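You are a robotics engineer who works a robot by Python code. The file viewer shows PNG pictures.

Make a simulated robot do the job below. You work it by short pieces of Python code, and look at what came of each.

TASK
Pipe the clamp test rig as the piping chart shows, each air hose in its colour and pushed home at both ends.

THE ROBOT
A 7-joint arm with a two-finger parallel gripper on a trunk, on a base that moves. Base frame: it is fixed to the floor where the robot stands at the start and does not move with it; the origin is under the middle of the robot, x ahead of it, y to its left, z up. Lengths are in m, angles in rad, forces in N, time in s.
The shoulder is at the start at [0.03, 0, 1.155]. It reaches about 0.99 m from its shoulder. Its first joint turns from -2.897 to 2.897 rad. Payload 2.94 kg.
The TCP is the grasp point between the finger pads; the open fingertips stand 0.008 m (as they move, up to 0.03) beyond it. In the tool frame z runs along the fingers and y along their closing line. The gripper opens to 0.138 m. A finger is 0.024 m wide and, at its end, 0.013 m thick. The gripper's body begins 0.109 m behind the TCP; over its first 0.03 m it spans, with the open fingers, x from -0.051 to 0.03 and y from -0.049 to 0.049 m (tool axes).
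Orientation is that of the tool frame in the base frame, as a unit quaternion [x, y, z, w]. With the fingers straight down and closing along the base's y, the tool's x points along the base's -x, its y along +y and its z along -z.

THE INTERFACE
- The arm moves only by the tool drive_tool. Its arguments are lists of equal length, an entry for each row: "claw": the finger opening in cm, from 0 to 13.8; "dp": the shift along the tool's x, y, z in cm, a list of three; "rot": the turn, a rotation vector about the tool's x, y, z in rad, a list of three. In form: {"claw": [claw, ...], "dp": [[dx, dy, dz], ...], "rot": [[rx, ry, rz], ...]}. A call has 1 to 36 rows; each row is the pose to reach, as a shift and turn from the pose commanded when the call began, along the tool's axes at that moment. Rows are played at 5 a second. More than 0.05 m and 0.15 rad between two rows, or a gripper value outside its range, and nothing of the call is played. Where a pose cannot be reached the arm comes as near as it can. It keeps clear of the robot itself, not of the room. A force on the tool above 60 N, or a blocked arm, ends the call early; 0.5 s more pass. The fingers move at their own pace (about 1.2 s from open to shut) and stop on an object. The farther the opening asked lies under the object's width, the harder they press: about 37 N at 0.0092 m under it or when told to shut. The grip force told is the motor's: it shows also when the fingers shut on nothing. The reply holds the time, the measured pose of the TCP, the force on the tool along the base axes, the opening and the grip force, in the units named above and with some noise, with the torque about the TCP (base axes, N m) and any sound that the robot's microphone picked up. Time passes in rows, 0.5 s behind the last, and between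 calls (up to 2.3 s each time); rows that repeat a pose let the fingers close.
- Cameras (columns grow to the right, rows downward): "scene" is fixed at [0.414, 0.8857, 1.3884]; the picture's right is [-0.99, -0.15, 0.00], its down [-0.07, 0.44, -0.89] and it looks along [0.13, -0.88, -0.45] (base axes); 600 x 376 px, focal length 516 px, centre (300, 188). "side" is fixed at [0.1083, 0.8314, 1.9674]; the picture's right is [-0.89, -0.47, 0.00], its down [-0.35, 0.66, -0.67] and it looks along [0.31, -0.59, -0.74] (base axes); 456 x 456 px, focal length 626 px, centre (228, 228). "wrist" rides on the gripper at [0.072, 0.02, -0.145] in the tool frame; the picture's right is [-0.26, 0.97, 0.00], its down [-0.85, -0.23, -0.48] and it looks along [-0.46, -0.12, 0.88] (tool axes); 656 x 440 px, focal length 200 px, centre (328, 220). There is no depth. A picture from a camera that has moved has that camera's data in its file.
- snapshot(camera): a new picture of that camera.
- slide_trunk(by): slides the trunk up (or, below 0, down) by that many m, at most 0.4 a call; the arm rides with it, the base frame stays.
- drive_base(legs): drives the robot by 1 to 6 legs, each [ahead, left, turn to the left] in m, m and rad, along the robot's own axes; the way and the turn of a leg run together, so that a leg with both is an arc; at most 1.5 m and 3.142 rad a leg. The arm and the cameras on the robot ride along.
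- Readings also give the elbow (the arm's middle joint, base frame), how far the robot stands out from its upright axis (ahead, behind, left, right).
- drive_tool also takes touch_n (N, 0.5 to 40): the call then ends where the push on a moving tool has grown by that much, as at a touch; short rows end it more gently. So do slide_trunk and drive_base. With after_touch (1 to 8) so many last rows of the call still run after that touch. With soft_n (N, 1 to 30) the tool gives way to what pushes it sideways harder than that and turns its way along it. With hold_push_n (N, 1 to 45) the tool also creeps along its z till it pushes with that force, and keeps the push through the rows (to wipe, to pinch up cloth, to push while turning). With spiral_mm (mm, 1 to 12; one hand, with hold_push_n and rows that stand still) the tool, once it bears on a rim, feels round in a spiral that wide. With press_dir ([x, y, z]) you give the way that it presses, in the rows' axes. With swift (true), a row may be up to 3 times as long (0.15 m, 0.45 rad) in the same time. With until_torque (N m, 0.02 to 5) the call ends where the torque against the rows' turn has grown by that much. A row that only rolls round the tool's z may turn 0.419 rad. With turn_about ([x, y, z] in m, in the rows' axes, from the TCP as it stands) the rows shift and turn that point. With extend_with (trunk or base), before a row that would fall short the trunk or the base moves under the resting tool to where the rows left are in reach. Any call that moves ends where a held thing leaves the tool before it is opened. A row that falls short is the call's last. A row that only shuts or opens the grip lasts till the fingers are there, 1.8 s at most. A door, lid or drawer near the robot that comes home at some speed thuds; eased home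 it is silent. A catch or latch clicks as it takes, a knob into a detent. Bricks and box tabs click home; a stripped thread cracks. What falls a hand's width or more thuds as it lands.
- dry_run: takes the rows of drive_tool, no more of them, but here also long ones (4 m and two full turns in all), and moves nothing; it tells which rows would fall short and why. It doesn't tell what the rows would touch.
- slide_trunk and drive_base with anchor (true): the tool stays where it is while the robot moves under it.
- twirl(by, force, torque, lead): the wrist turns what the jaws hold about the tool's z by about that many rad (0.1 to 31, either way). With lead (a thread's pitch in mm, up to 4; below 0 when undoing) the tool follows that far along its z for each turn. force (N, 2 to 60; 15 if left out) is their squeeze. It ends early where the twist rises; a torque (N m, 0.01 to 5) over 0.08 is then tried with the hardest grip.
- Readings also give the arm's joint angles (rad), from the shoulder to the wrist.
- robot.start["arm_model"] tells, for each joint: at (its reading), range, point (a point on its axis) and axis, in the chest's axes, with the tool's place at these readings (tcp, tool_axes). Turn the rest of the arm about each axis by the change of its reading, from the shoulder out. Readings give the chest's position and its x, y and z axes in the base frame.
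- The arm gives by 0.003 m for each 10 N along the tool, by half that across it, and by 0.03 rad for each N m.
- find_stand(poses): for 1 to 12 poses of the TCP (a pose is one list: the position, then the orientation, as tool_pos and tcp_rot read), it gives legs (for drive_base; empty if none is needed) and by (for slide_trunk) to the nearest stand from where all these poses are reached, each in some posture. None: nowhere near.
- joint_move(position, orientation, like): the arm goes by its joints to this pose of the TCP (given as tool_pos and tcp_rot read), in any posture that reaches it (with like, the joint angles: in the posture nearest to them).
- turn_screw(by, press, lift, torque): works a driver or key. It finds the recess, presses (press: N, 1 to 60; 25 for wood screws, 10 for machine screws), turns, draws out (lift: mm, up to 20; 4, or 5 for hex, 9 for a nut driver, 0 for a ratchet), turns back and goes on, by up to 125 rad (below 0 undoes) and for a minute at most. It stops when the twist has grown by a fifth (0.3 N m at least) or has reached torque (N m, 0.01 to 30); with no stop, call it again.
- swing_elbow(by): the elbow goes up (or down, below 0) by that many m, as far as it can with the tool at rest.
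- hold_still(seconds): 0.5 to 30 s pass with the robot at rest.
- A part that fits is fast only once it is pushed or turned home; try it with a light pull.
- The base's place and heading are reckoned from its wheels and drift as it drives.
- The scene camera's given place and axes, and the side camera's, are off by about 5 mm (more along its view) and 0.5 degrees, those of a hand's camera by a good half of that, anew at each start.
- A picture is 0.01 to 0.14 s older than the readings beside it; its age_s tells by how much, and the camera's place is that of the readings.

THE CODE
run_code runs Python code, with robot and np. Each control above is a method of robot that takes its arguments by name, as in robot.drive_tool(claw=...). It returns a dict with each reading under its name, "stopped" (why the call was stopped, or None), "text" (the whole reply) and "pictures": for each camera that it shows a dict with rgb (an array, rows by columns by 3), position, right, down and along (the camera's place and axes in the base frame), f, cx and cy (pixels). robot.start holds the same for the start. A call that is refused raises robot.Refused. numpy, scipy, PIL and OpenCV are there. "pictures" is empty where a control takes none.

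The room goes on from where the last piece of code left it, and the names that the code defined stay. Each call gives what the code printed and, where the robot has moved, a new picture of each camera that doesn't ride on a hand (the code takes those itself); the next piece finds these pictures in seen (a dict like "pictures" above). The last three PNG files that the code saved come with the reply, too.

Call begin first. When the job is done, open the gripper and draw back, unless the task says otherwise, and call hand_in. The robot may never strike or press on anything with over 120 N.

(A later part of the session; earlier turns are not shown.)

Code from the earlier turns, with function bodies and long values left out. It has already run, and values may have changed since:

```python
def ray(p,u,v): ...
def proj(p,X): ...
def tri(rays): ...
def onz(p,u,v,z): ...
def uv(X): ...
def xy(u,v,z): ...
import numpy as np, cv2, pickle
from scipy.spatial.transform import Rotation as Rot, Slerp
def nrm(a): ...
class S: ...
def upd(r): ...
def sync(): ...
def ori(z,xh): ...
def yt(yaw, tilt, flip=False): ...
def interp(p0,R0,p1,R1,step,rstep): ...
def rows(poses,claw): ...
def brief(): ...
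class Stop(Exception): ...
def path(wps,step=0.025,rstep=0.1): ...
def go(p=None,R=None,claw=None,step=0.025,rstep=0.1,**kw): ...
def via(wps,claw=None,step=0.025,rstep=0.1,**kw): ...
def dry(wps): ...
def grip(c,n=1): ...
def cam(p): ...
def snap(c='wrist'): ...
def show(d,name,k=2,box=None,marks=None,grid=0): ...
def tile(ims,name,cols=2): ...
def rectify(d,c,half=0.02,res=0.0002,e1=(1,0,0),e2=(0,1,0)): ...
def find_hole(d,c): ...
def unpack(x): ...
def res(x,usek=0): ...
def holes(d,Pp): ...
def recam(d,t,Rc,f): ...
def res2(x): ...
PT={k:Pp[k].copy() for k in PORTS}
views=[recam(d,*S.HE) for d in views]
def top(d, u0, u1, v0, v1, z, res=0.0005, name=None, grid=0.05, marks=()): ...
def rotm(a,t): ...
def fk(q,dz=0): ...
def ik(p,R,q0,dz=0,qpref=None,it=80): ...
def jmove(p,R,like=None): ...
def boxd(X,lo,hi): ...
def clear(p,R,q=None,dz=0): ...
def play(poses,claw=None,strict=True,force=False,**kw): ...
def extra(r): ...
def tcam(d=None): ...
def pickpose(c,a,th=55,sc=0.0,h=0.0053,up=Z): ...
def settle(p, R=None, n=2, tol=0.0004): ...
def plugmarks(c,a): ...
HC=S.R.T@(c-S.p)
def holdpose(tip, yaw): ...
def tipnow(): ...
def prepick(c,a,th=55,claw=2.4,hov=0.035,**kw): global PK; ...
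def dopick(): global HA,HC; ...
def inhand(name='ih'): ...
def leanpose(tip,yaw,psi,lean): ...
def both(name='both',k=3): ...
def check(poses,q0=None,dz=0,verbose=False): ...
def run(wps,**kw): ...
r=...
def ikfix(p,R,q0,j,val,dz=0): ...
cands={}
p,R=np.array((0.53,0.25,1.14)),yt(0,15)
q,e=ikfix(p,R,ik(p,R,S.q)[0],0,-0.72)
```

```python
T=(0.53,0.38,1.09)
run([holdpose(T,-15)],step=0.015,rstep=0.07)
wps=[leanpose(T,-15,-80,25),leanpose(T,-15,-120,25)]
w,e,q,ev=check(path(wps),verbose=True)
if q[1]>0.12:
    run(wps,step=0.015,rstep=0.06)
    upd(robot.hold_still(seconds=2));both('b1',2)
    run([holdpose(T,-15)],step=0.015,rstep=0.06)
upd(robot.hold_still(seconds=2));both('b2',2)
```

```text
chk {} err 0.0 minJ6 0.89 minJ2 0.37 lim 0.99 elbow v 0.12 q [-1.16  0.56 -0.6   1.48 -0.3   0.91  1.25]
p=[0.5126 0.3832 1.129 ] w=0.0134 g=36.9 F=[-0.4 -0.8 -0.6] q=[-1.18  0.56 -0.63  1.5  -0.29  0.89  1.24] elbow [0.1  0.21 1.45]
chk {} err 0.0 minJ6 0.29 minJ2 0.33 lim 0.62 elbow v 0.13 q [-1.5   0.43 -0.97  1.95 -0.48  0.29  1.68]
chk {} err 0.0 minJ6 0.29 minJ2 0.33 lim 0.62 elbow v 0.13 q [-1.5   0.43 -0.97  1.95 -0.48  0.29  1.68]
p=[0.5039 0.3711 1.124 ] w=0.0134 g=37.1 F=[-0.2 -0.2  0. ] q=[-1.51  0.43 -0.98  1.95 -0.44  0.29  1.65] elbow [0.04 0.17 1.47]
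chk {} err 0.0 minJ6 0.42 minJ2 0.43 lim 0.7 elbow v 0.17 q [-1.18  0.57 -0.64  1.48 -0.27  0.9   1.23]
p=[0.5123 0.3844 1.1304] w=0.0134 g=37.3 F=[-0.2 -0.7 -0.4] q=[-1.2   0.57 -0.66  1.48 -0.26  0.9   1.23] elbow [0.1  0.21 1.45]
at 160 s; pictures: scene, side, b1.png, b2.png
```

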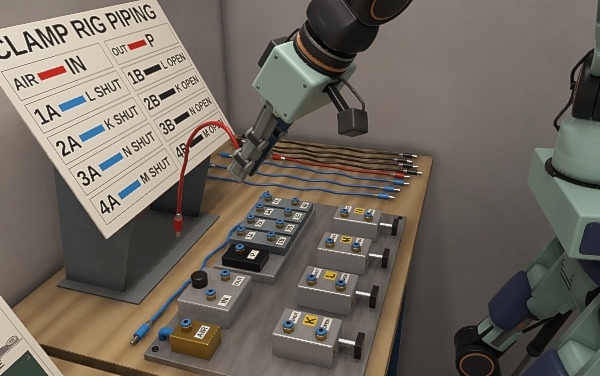

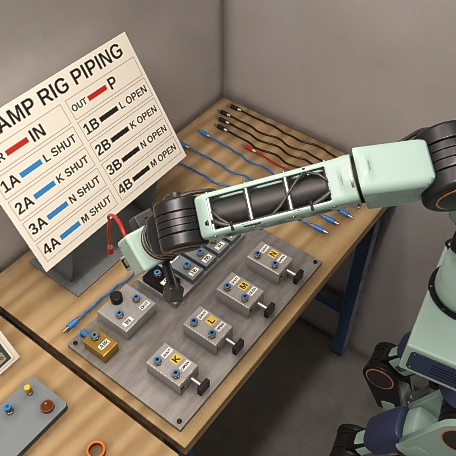

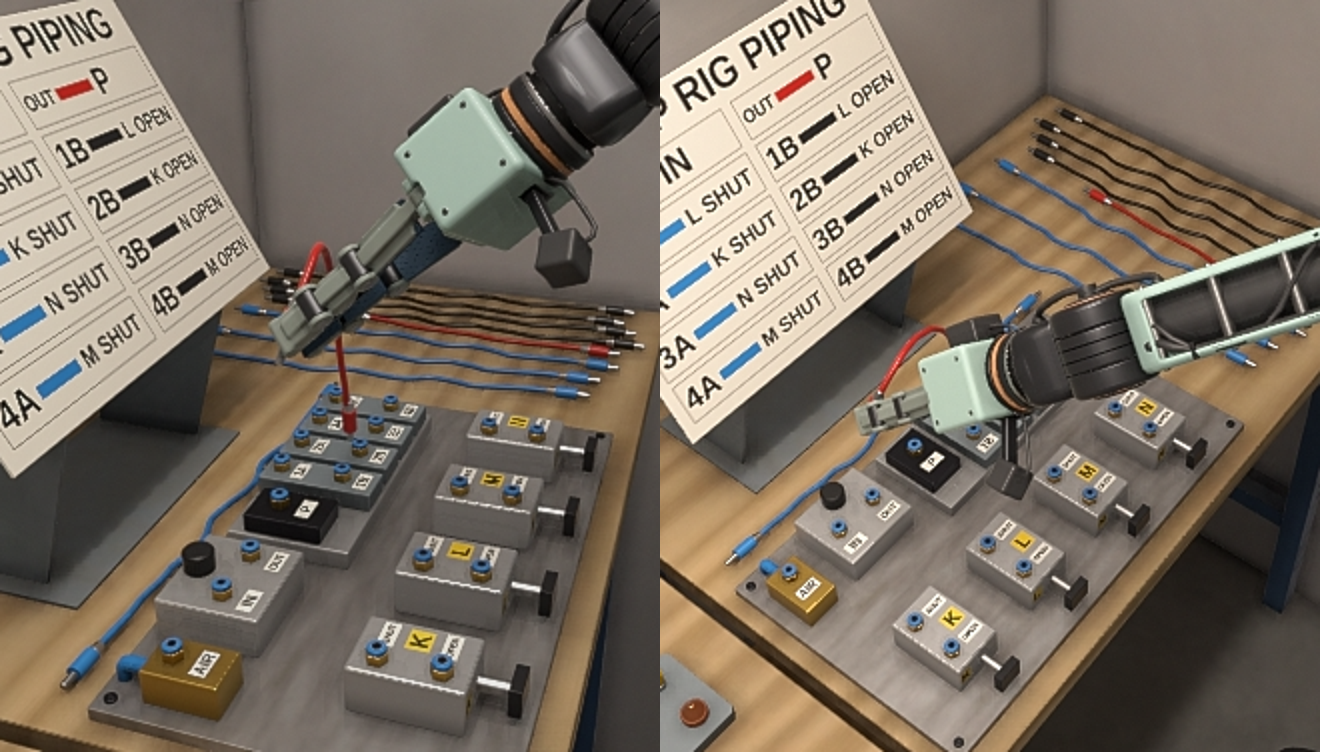

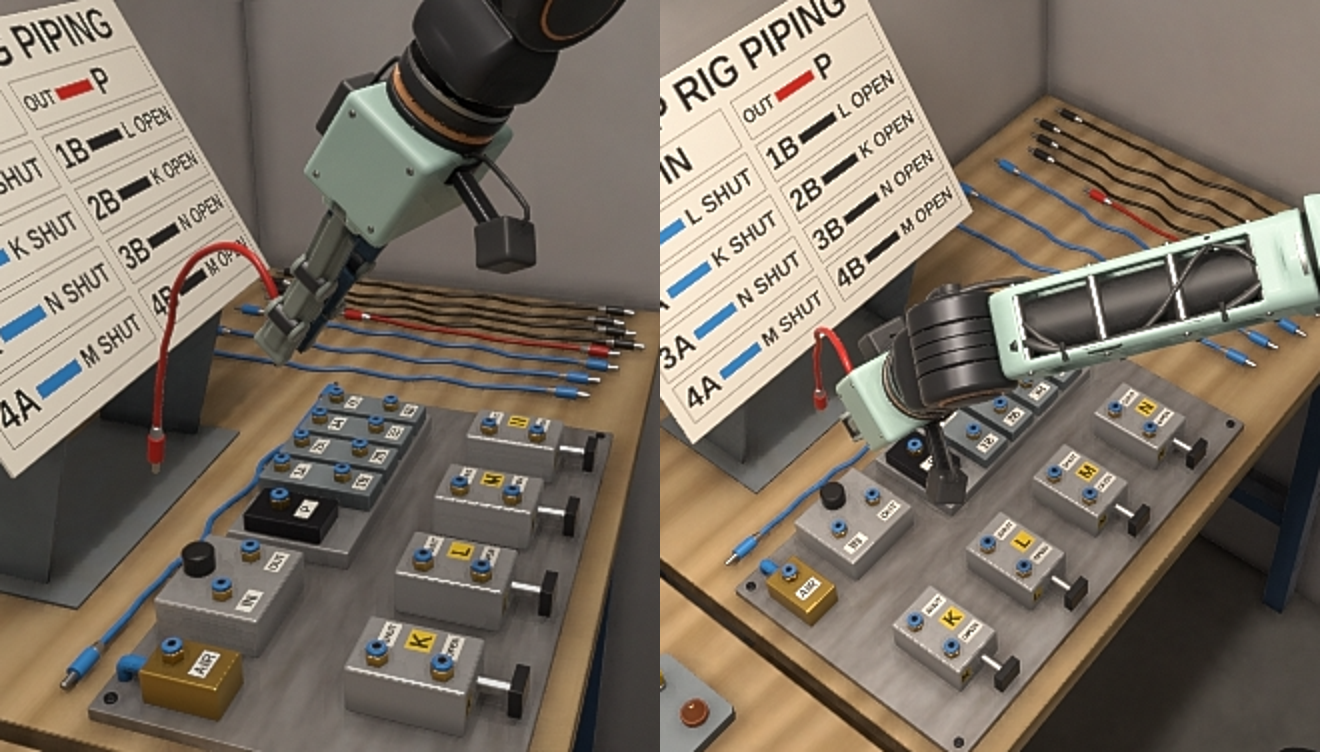

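```python
def views3(name='v3',c=None,marks=None):
    ds=[snap('scene'),snap('side'),snap()]
    ims=[]
    for d,k,hw in zip(ds,(4,4,2),(90,90,180)):
        q=proj(d,c) if c is not None else np.array([d['cx'],d['cy']])
        if d['name']=='wrist': q=np.clip(q,[180,180],[476,260])
        ims.append(show(d,None,k,(q[0]-hw,q[1]-hw,q[0]+hw,q[1]+hw),None if marks is None else proj(d,marks),grid=20))
    tile(ims,name,3);return ds
T=(0.55,0.45,1.05)
run([leanpose(T,-15,-100,20),leanpose(T,-15,-135,25)],step=0.015,rstep=0.05)
upd(robot.hold_still(seconds=2))
ds=views3('v3',(0.53,0.36,0.98))
```

```text
chk {} err 0.0 minJ6 0.31 minJ2 0.57 lim 0.83 elbow v 0.21 q [-1.51  0.76 -0.97  1.74 -0.3   0.31  1.7 ]
p=[0.5208 0.4432 1.0818] w=0.0134 g=36.9 F=[ 0.5 -0.7  0.3] q=[-1.51  0.76 -0.98  1.74 -0.28  0.31  1.69] elbow [0.03 0.27 1.4 ]
at 166 s; pictures: scene, side
```

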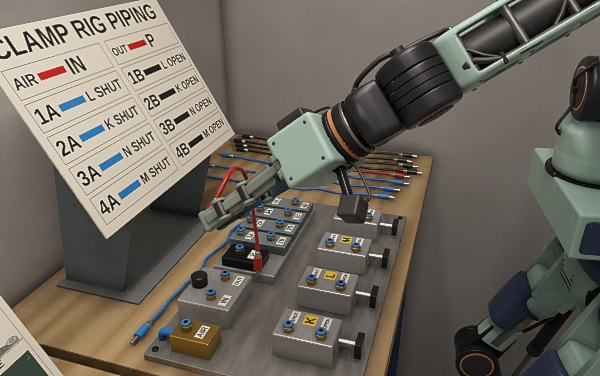

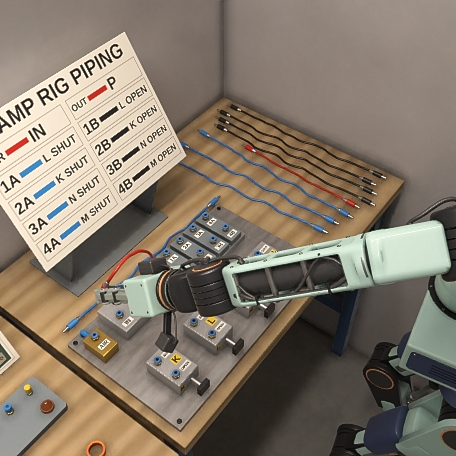

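```python
def views3(name='v3',c=None,marks=None,hws=(80,80,160),ks=(4,4,2)):
    ds=[snap('scene'),snap('side'),snap()]
    ims=[]
    for d,k,hw in zip(ds,ks,hws):
        q=proj(d,c) if c is not None else np.array([d['cx'],d['cy']])
        H,Wd=d['rgb'].shape[:2];q=np.clip(q,[hw,hw],[Wd-hw,H-hw])
        ims.append(show(d,None,k,(q[0]-hw,q[1]-hw,q[0]+hw,q[1]+hw),None if marks is None else proj(d,marks),grid=20))
    tile(ims,name,3);return ds
ds=views3('v3',(0.55,0.31,0.93));show(ds[2],'w',2,grid=20)
```

```text
at 168 s; pictures: v3.png, w.png
```

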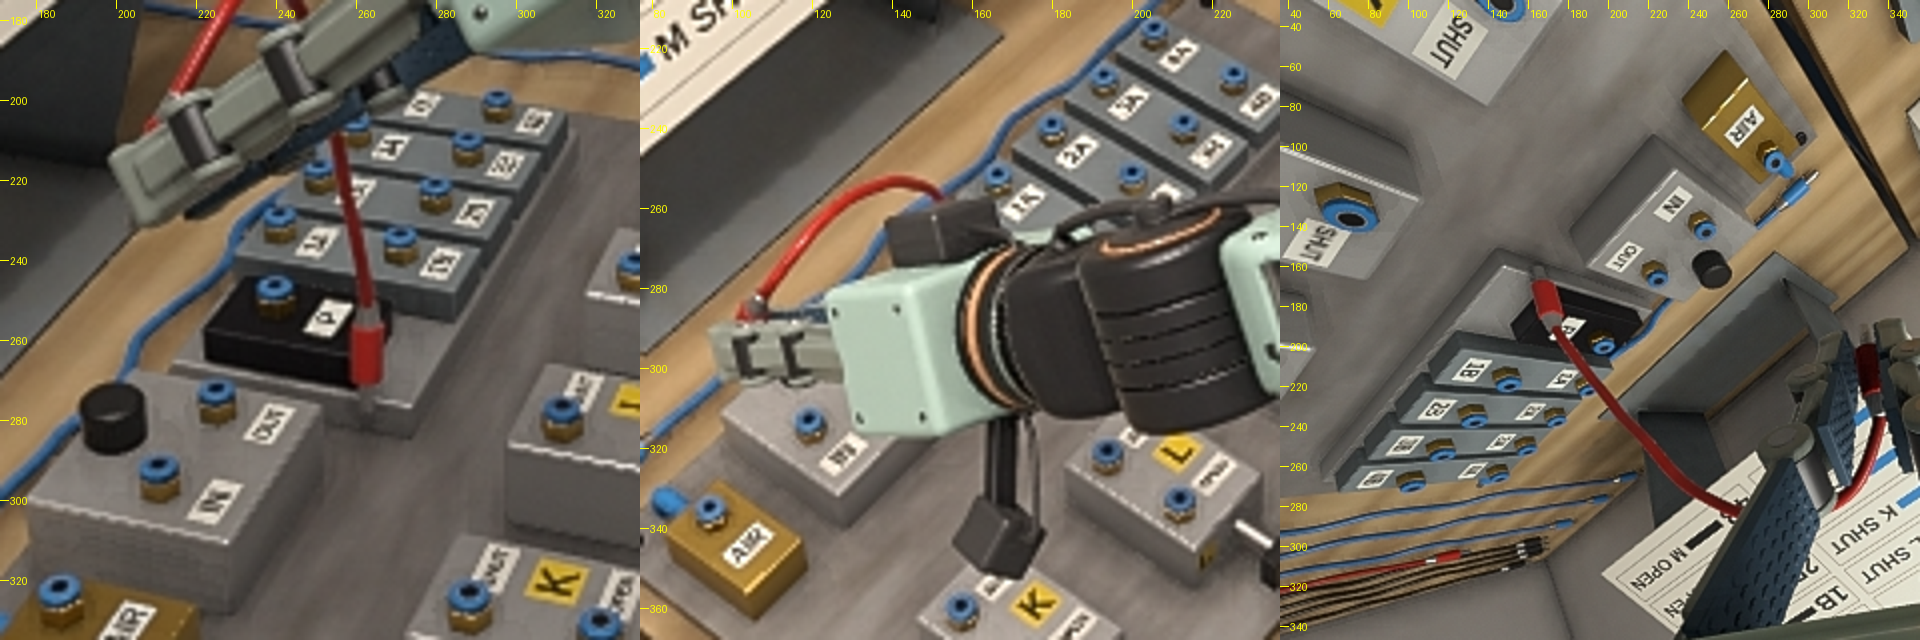

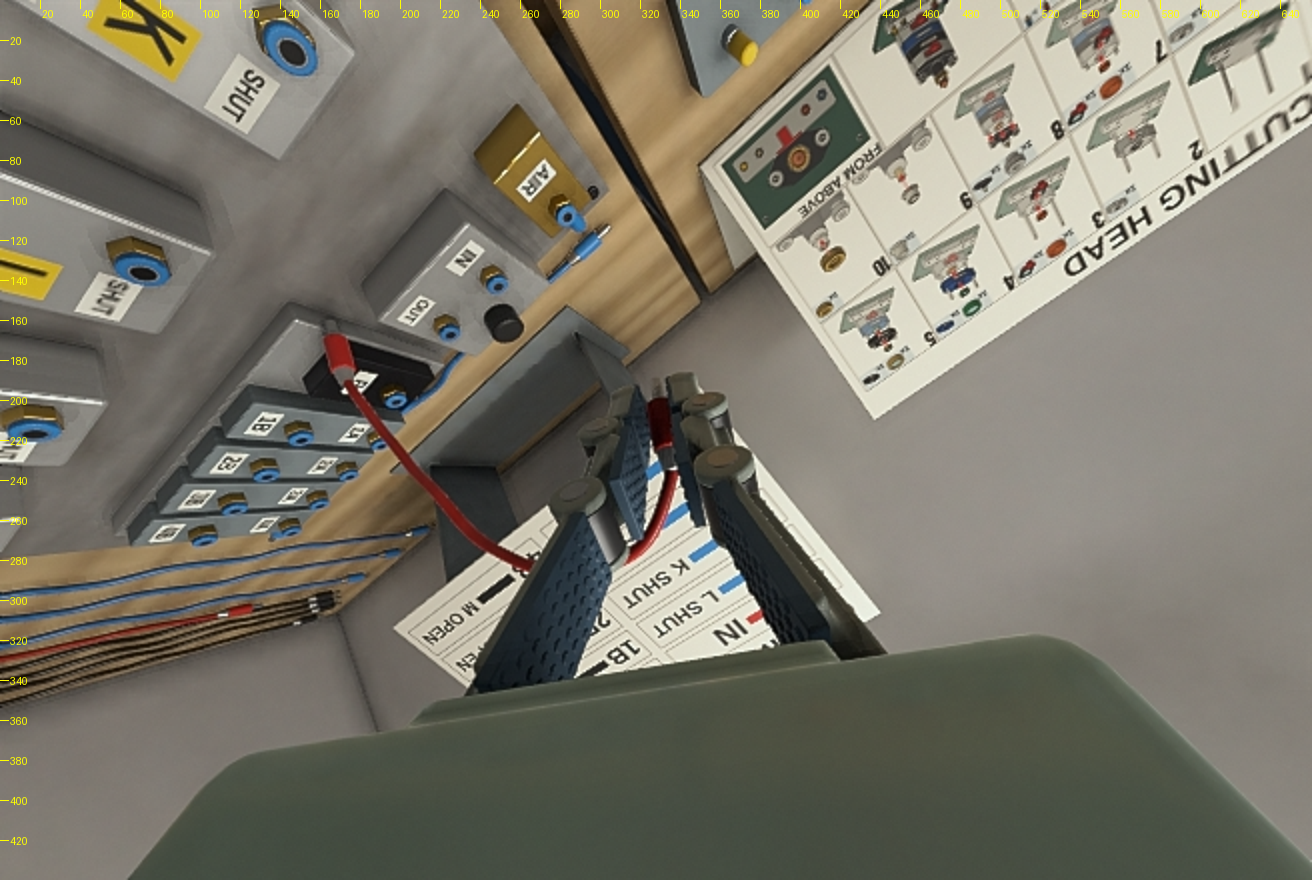

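```python
FT,e=tri([ray(ds[0],262.5,279.5),ray(ds[2],164.5,160)]);print(FT,e)
tile([top(views[2],0.33,0.72,-0.02,0.52,0.8645,0.0006,grid=0.02),top(views[5],0.33,0.72,-0.02,0.52,0.8645,0.0006,grid=0.02),top(views[3],0.33,0.72,-0.02,0.52,0.8645,0.0006,grid=0.02),top(views[6],0.33,0.72,-0.02,0.52,0.8645,0.0006,grid=0.02)],'t')
```

```text
[0.5377 0.2942 0.8732] [0.00033586727035759157, 0.00033586727035762344]
at 168 s; pictures: t.png
```

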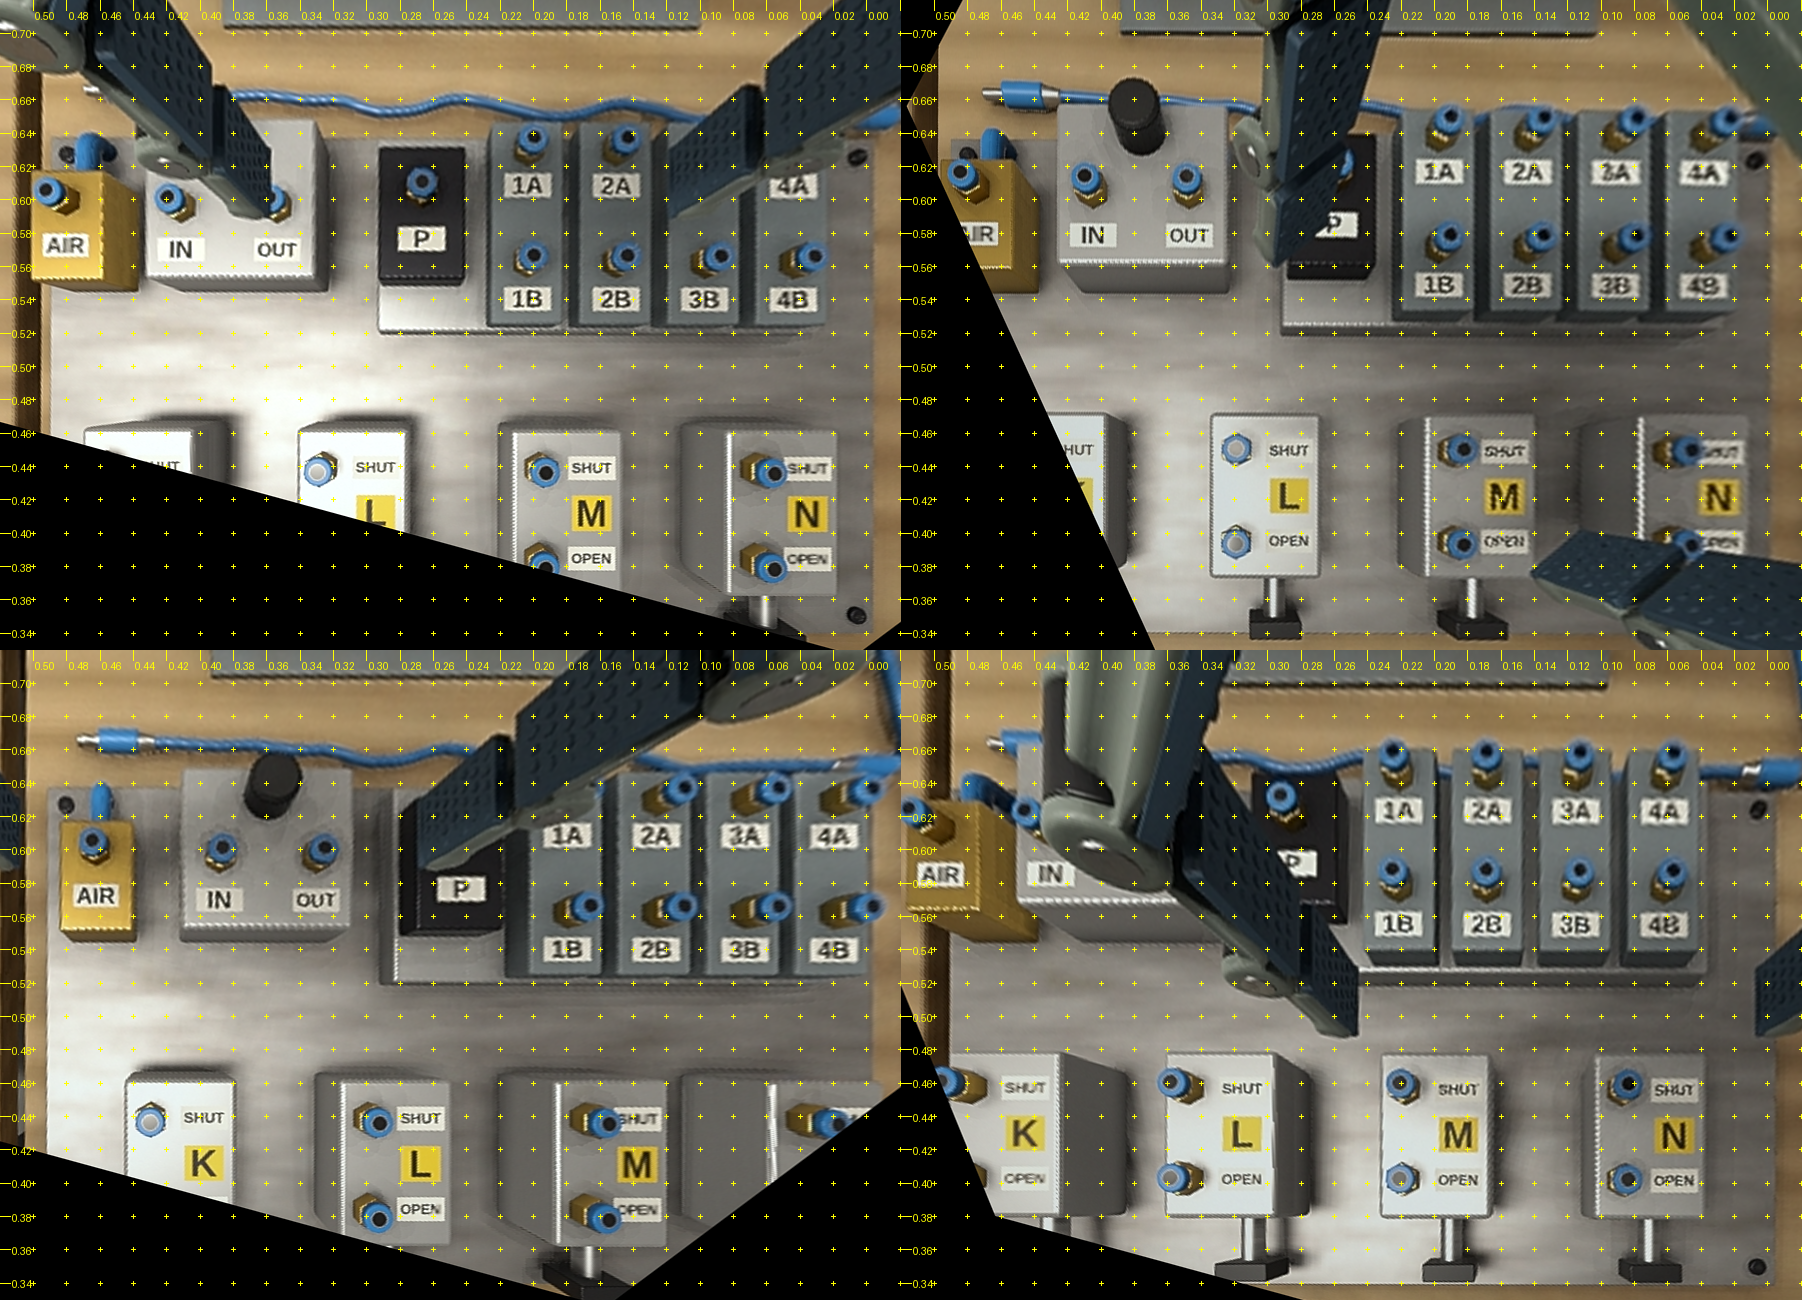

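```python
wps=[leanpose((0.515,0.485,1.05),-15,-135,25),leanpose((0.515,0.485,1.035),-15,-135,25)]
run(wps,step=0.006,rstep=0.04);upd(robot.hold_still(seconds=1))
wps=[leanpose((0.55,0.475,0.99),-15,-135,15),leanpose(PT['AIR']+[0,0,0.03],-15,-135,0)]
run(wps,step=0.008,rstep=0.04);upd(robot.hold_still(seconds=1))
ds=views3('v3',(0.54,0.39,0.93),marks=[tipnow(),PT['AIR']])
```

```text
chk {} err 0.0 minJ6 0.35 minJ2 0.78 lim 0.85 elbow v 0.27 q [-1.59  0.83 -0.98  1.7  -0.26  0.37  1.75]
p=[0.4863 0.4791 1.0658] w=0.0134 g=36.5 F=[ 0.1  0.5 -0.5] q=[-1.59  0.83 -0.98  1.7  -0.25  0.37  1.75] elbow [0.01 0.29 1.39]
chk {} err 0.0 minJ6 0.41 minJ2 0.83 lim 0.92 elbow v 0.29 q [-1.03  1.   -0.55  1.15 -0.16  0.82  1.29]
p=[0.5697 0.4606 0.9761] w=0.0134 g=36.9 F=[-0.6 -0.5  0.4] q=[-1.04  1.01 -0.56  1.15 -0.14  0.82  1.28] elbow [0.16 0.29 1.33]
at 179 s; pictures: scene, side, v3.png
```

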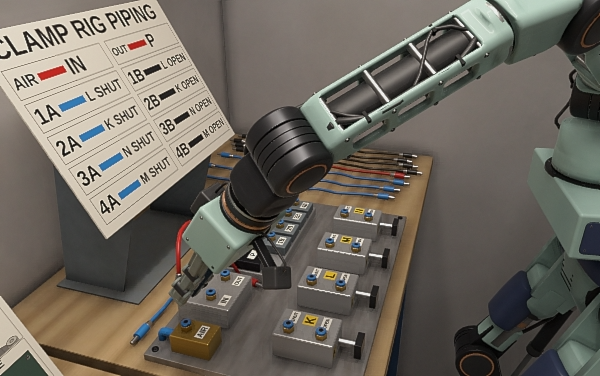

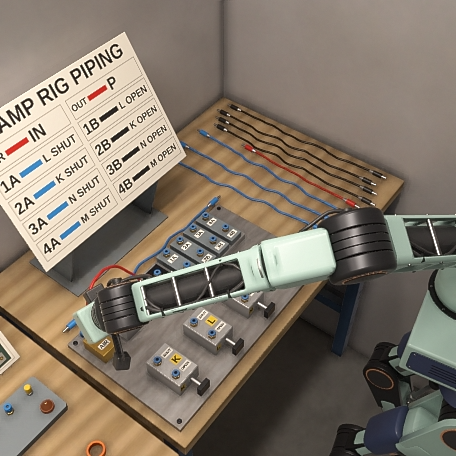

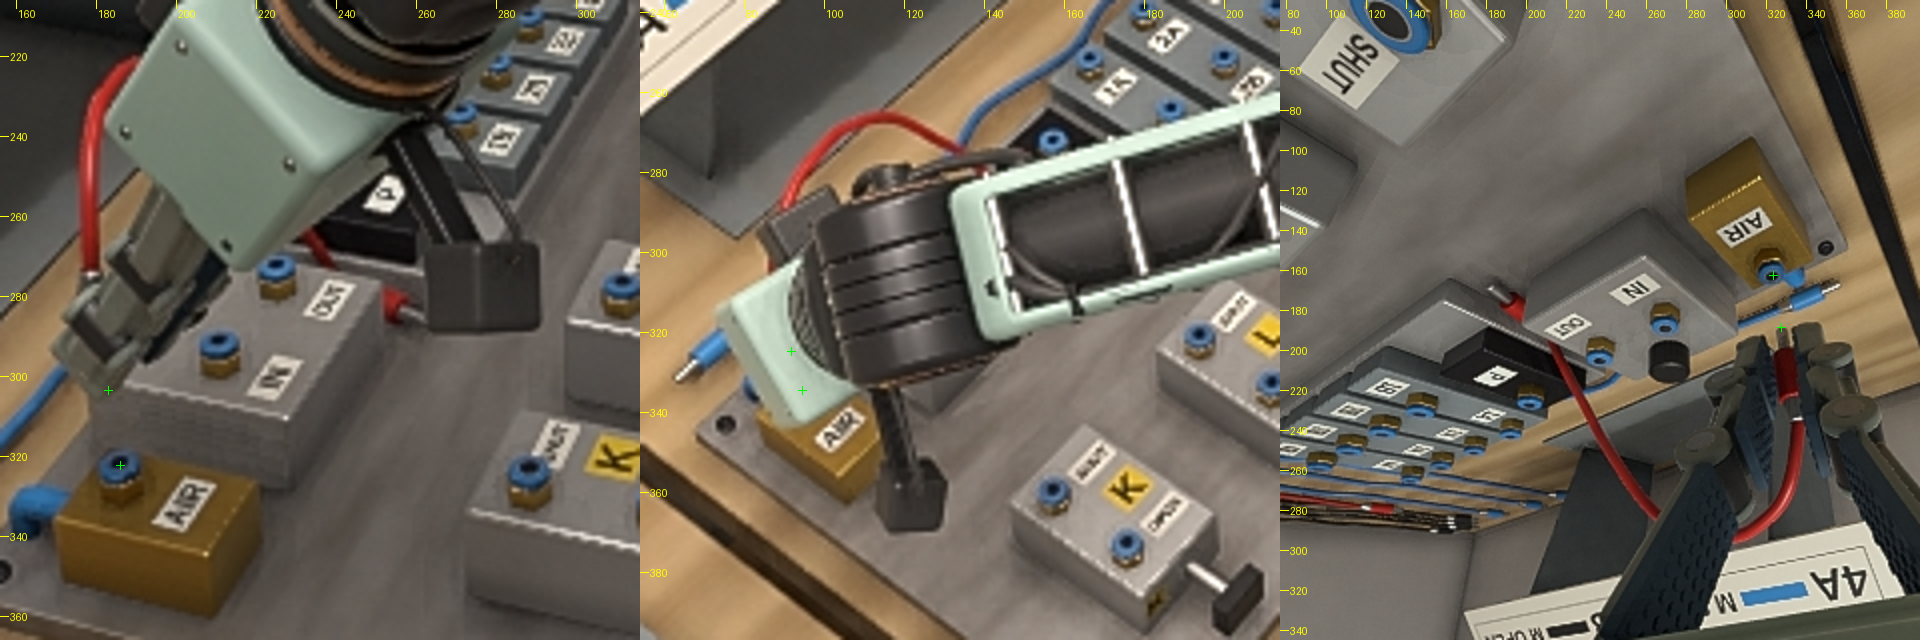

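```python
wps=[leanpose((0.55,0.475,1.0),-15,-135,15),leanpose((0.52,0.47,1.085),-15,-135,25),leanpose((0.50,0.40,1.085),-15,-130,22)]
run(wps,step=0.012,rstep=0.05);upd(robot.hold_still(seconds=3))
ds=views3('v3',(0.50,0.26,0.93))
```

```text
chk {} err 0.0 minJ6 0.38 minJ2 0.55 lim 0.65 elbow v 0.21 q [-1.68  0.55 -1.09  1.92 -0.37  0.38  1.66]
p=[0.4741 0.3942 1.1178] w=0.0134 g=37.0 F=[-0.9  0.3 -0.6] q=[-1.69  0.55 -1.1   1.92 -0.35  0.37  1.64] elbow [0.   0.21 1.45]
at 190 s; pictures: scene, side, v3.png
```

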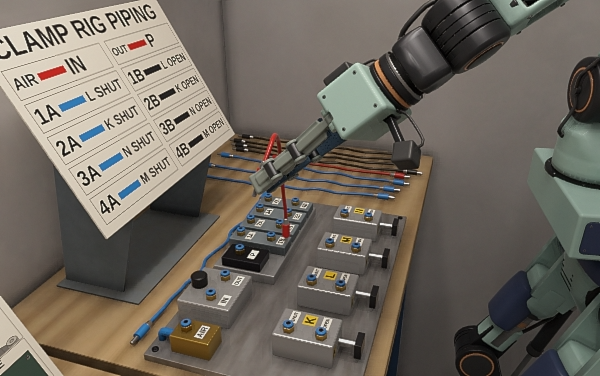

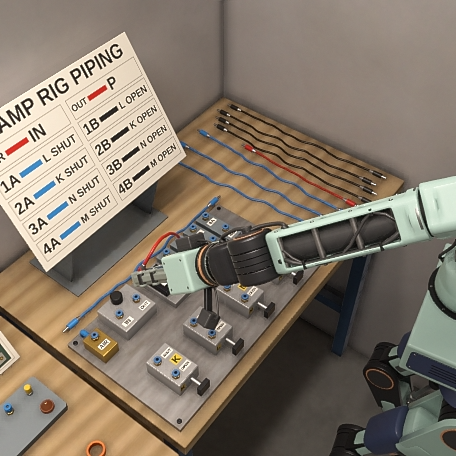

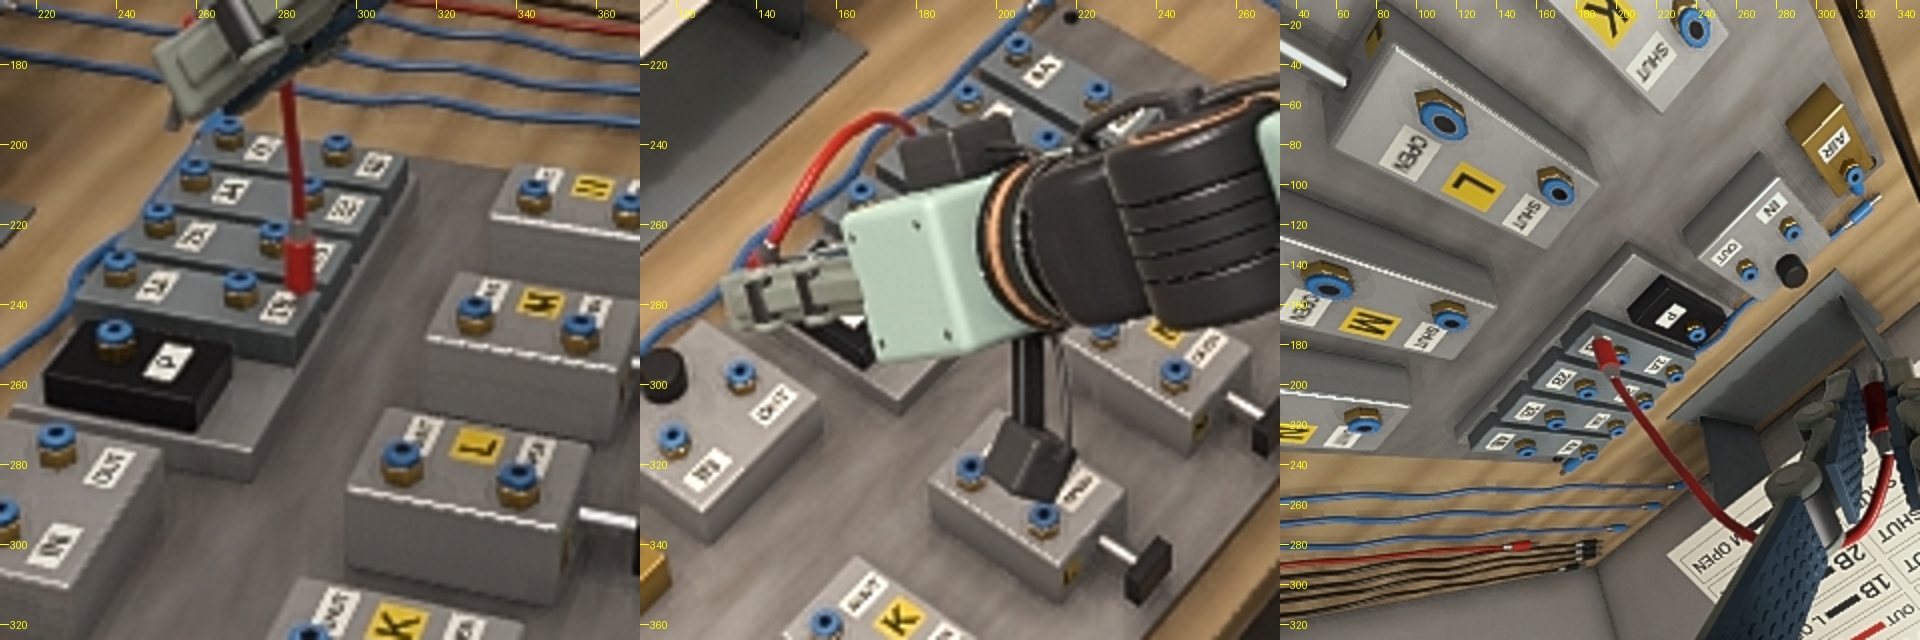

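```python
wps=[leanpose((0.47,0.40,1.08),-15,-130,22)]
run(wps,step=0.004,rstep=0.04);upd(robot.hold_still(seconds=2))
wps=[leanpose((0.47,0.40,1.035),-15,-130,22),leanpose((0.47,0.45,0.99),-15,-120,22),leanpose((0.49,0.48,0.965),-15,-110,18)]
run(wps,step=0.008,rstep=0.04);upd(robot.hold_still(seconds=1))
ds=views3('v3',(0.50,0.30,0.93))
```

```text
chk {} err 0.0 minJ6 0.38 minJ2 0.55 lim 0.59 elbow v 0.2 q [-1.81  0.56 -1.17  1.98 -0.37  0.38  1.7 ]
p=[0.4427 0.3936 1.1135] w=0.0134 g=36.8 F=[0.2 0.2 0.3] q=[-1.81  0.55 -1.15  1.98 -0.4   0.39  1.74] elbow [-0.02  0.2   1.46]
chk {} err 0.0 minJ6 0.27 minJ2 0.59 lim 0.55 elbow v 0.21 q [-1.38  0.76 -0.71  1.7  -0.26  0.39  1.67]
p=[0.4666 0.4732 1.0014] w=0.0134 g=36.7 F=[-0.3  0.6 -0.9] q=[-1.4   0.76 -0.73  1.71 -0.23  0.38  1.65] elbow [0.05 0.27 1.4 ]
at 203 s; pictures: scene, side, v3.png
```

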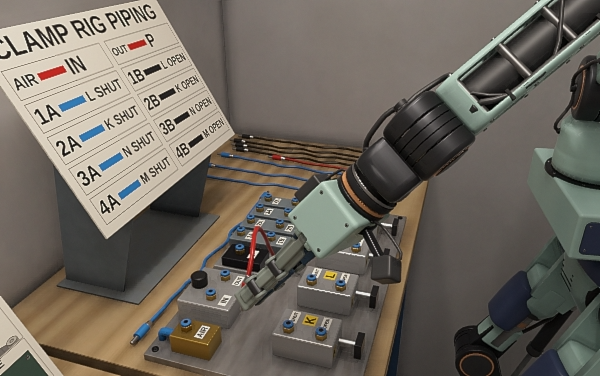

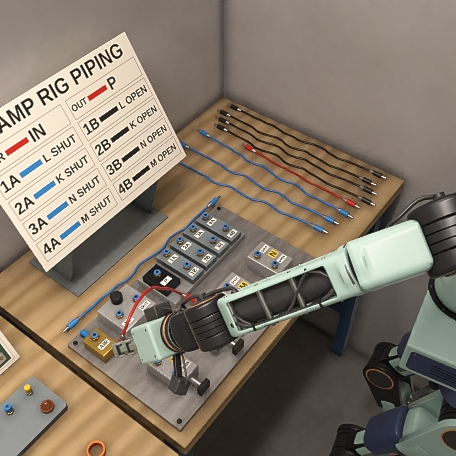

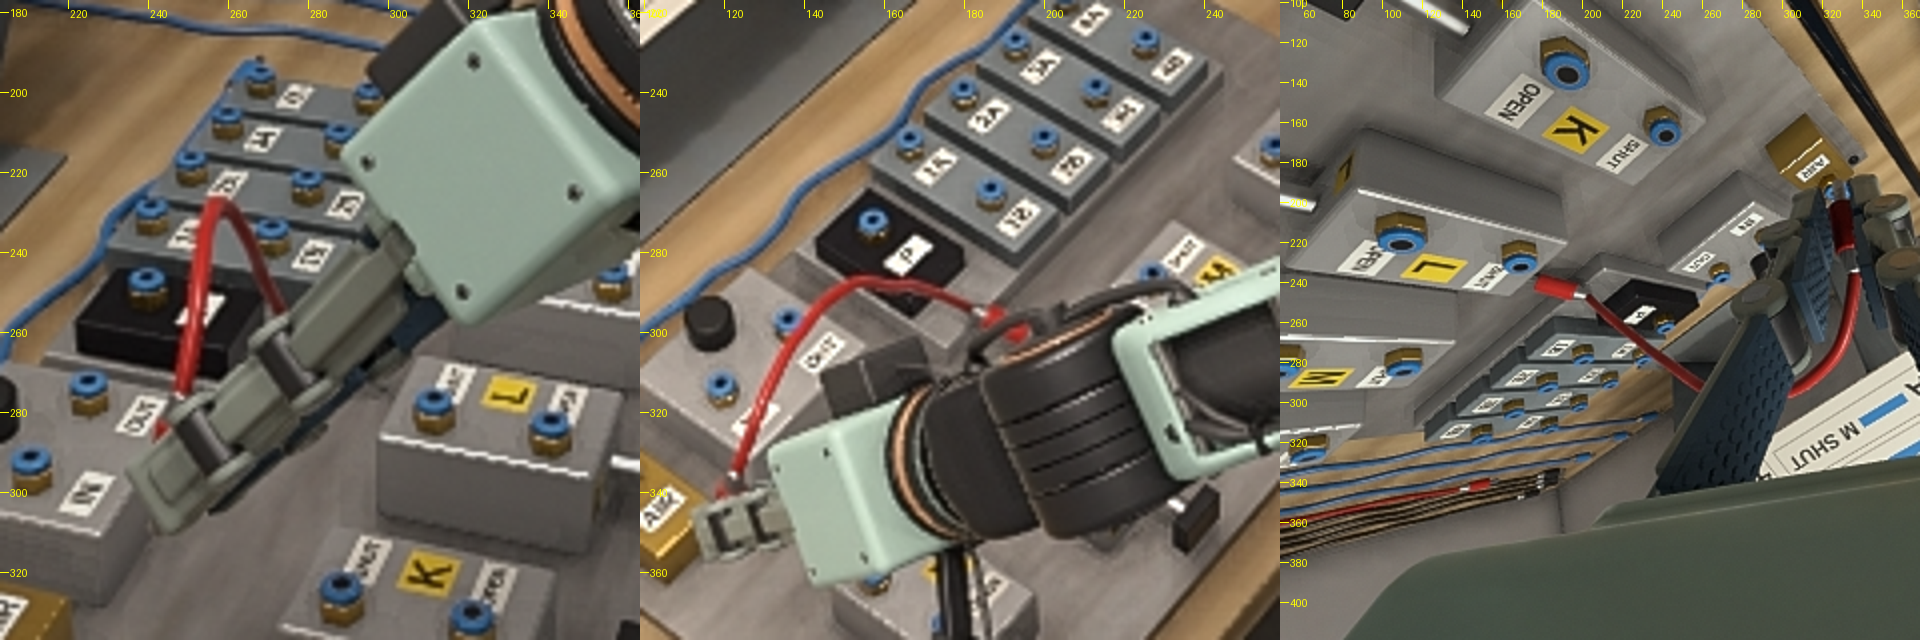

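```python
wps=[leanpose((0.56,0.465,0.945),-15,-110,8),holdpose(PT['AIR']+[0,0,0.022],-15),holdpose(PT['AIR']+[0,0,0.008],-15)]
run(wps,step=0.008,rstep=0.04);settle(*wps[-1]);print(tipnow()-PT['AIR'])
ds=views3('v3',(0.52,0.30,0.90))
def aligned(k,name='al'):
    d=snap();s=snap('scene');q=proj(s,PT[k]);m=[tipnow(),PT[k]]
    tile([show(d,None,8,(290,150,370,240),proj(d,m),grid=10),show(s,None,8,(q[0]-45,q[1]-65,q[0]+45,q[1]+25),proj(s,m),grid=10)],name)
    return d
d=aligned('AIR')
```

```text
chk {'rig': 0.051} err 0.0 minJ6 0.44 minJ2 0.78 lim 0.93 elbow v 0.27 q [-1.01  1.03 -0.51  1.16 -0.2   0.79  1.34]
p=[0.5682 0.4626 0.9534] w=0.0134 g=37.1 F=[ 0.3  0.4 -0.1] q=[-1.02  1.03 -0.52  1.16 -0.19  0.79  1.33] elbow [0.17 0.3  1.31]
[-0.0009 -0.0004  0.0095]
at 211 s; pictures: scene, side, v3.png, al.png
```

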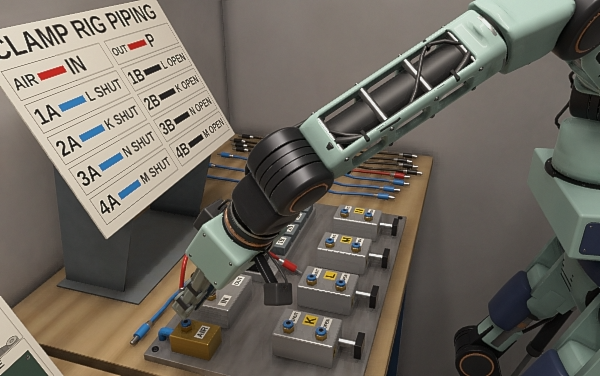

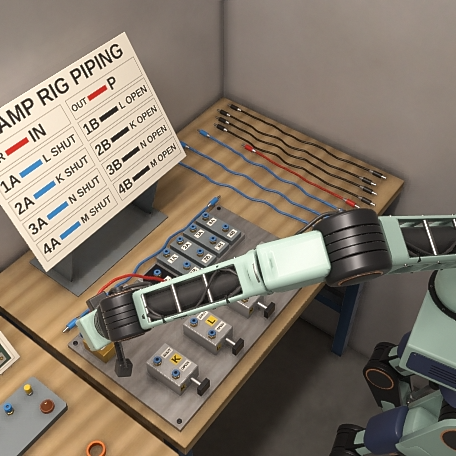

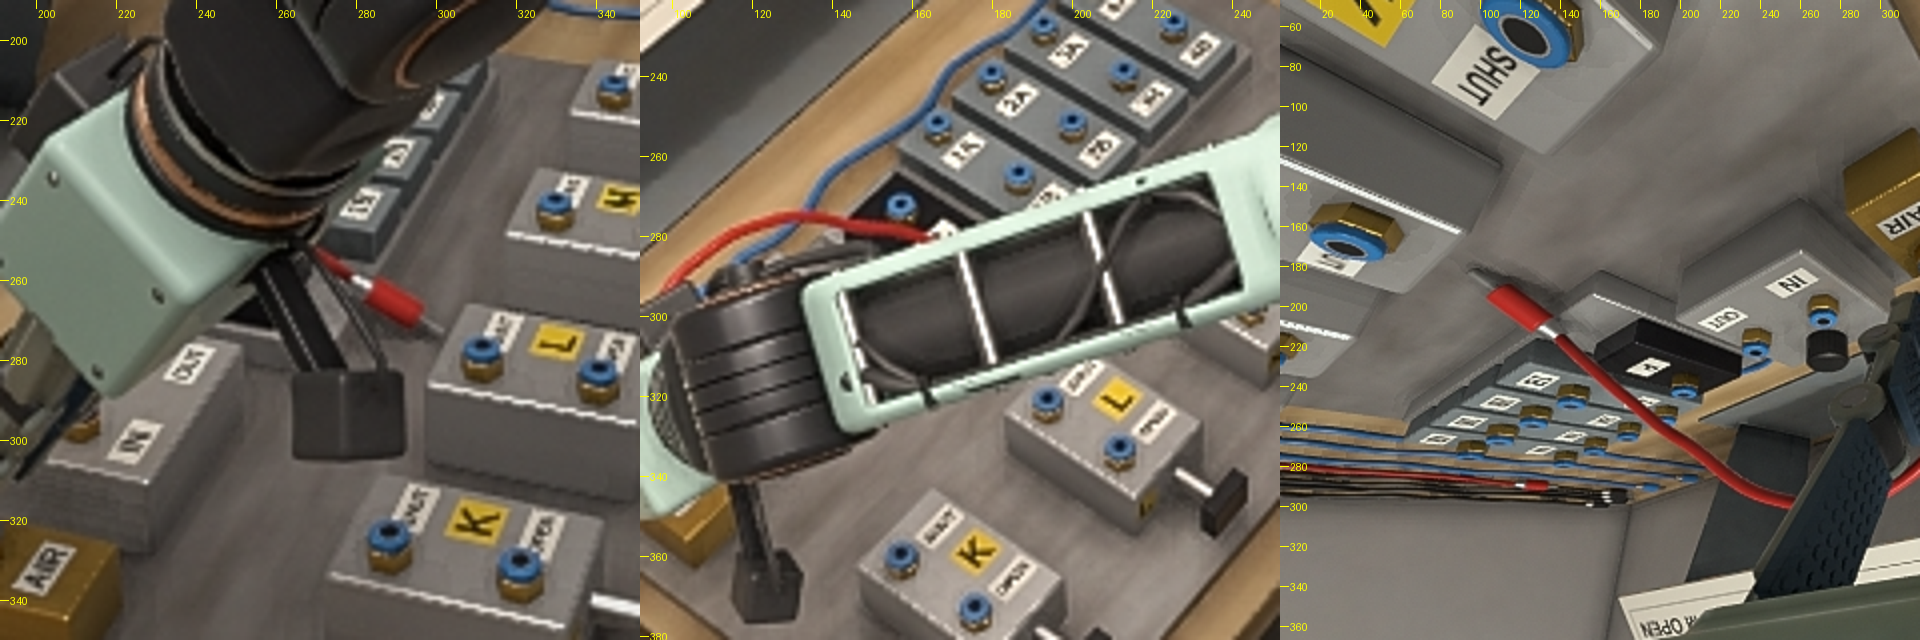

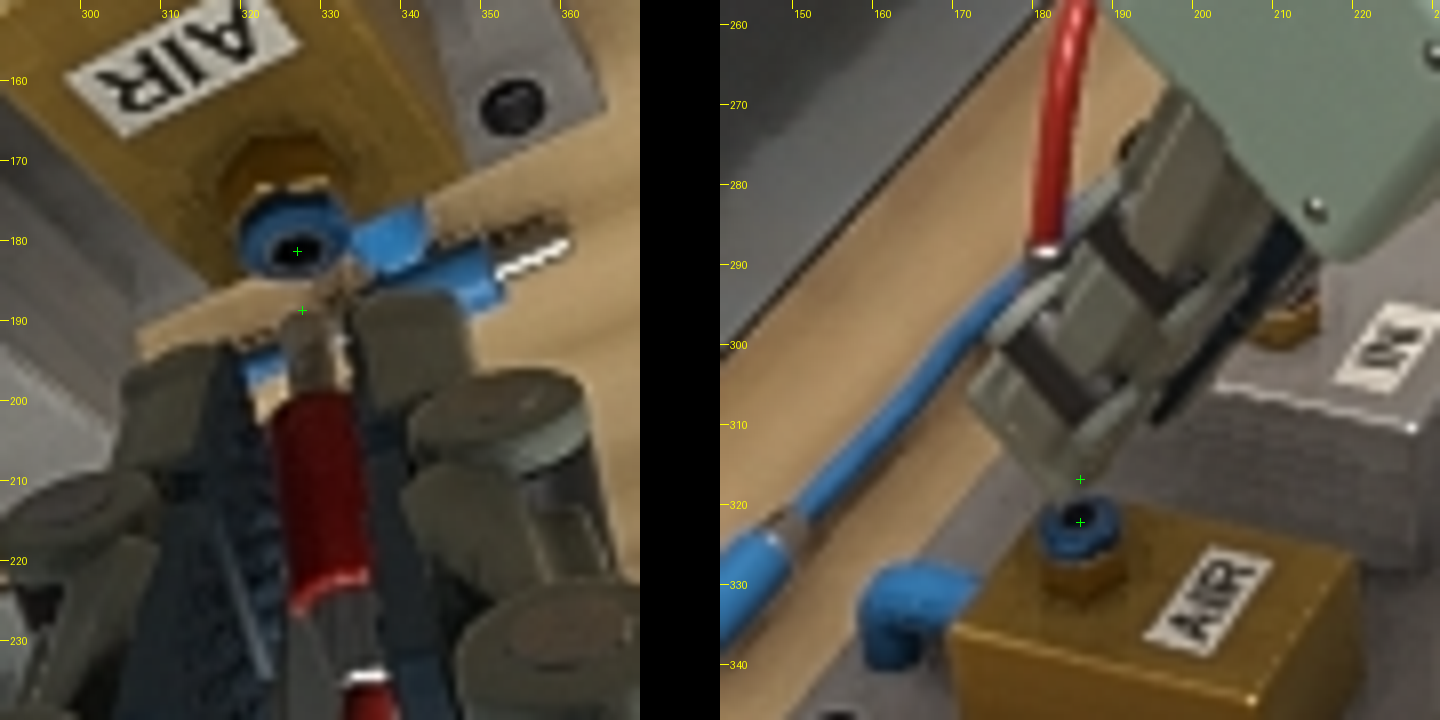

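```python
HC[1]=0.0007
def depth(k):
    e=tipnow()-PT[k];return f'tip-port {np.round(e*1000,1)} mm F={np.round(S.F,1)}'
k='AIR';YAW=-15
p,R=holdpose(PT[k]+[0,0,0.004],YAW);go(p,R,step=0.003,force=True);settle(p,R,n=3);print(depth(k))
p,R=holdpose(PT[k]+[0,0,-0.015],YAW)
r=go(S.cp+[0,0,-0.019],step=0.001,touch_n=4,strict=False);print(depth(k));print(r['text'])
d=aligned(k)
```

```text
tip-port [1.  0.5 4.7] mm F=[-0.6 -0.2  0.4]
  >> stopped in row 13: the force on the tool changed by as much as was asked; the commanded pose now lies on the row's line, as far along as the tool got
tip-port [-0.3  0.9 -6.2] mm F=[ 0.6 -0.  -0.8]
t: 218.6
tool_pos: [0.6348, 0.3657, 0.9385]
tcp_rot: [0.202, 0.931, -0.064, 0.297]
contact_force: [0.6, -0.1, -0.8]
torque: [0.03, 0.0, 0.05]
width: 0.0134
grasp_force: 36.6
joint angles: [-1.021, 1.052, -0.517, 1.159, -0.188, 0.771, 1.349]
elbow: [0.2168, 0.269, 1.31]
joints allow a turn about the tool's z of: [2.269, -4.712]
trunk travel left (down, up): [-0.376, 0.077]
robot x, y, heading: [0.0029, -0.0015, 0.002]
stands out: [0.666, 0.283, 0.486, 0.283]
chest position: [-0.0004, 0.0, 1.156]
chest axes: [[1.0, 0.0, -0.0001], [0.0, 1.0, -0.0001], [0.0001, 0.0001, 1.0]]
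stops so far: 5
stopped in row 13: the force on the tool changed by as much as was asked; the commanded pose now lies on the row's line, as far along as the tool got
at 219 s; pictures: scene, side, al.png
```

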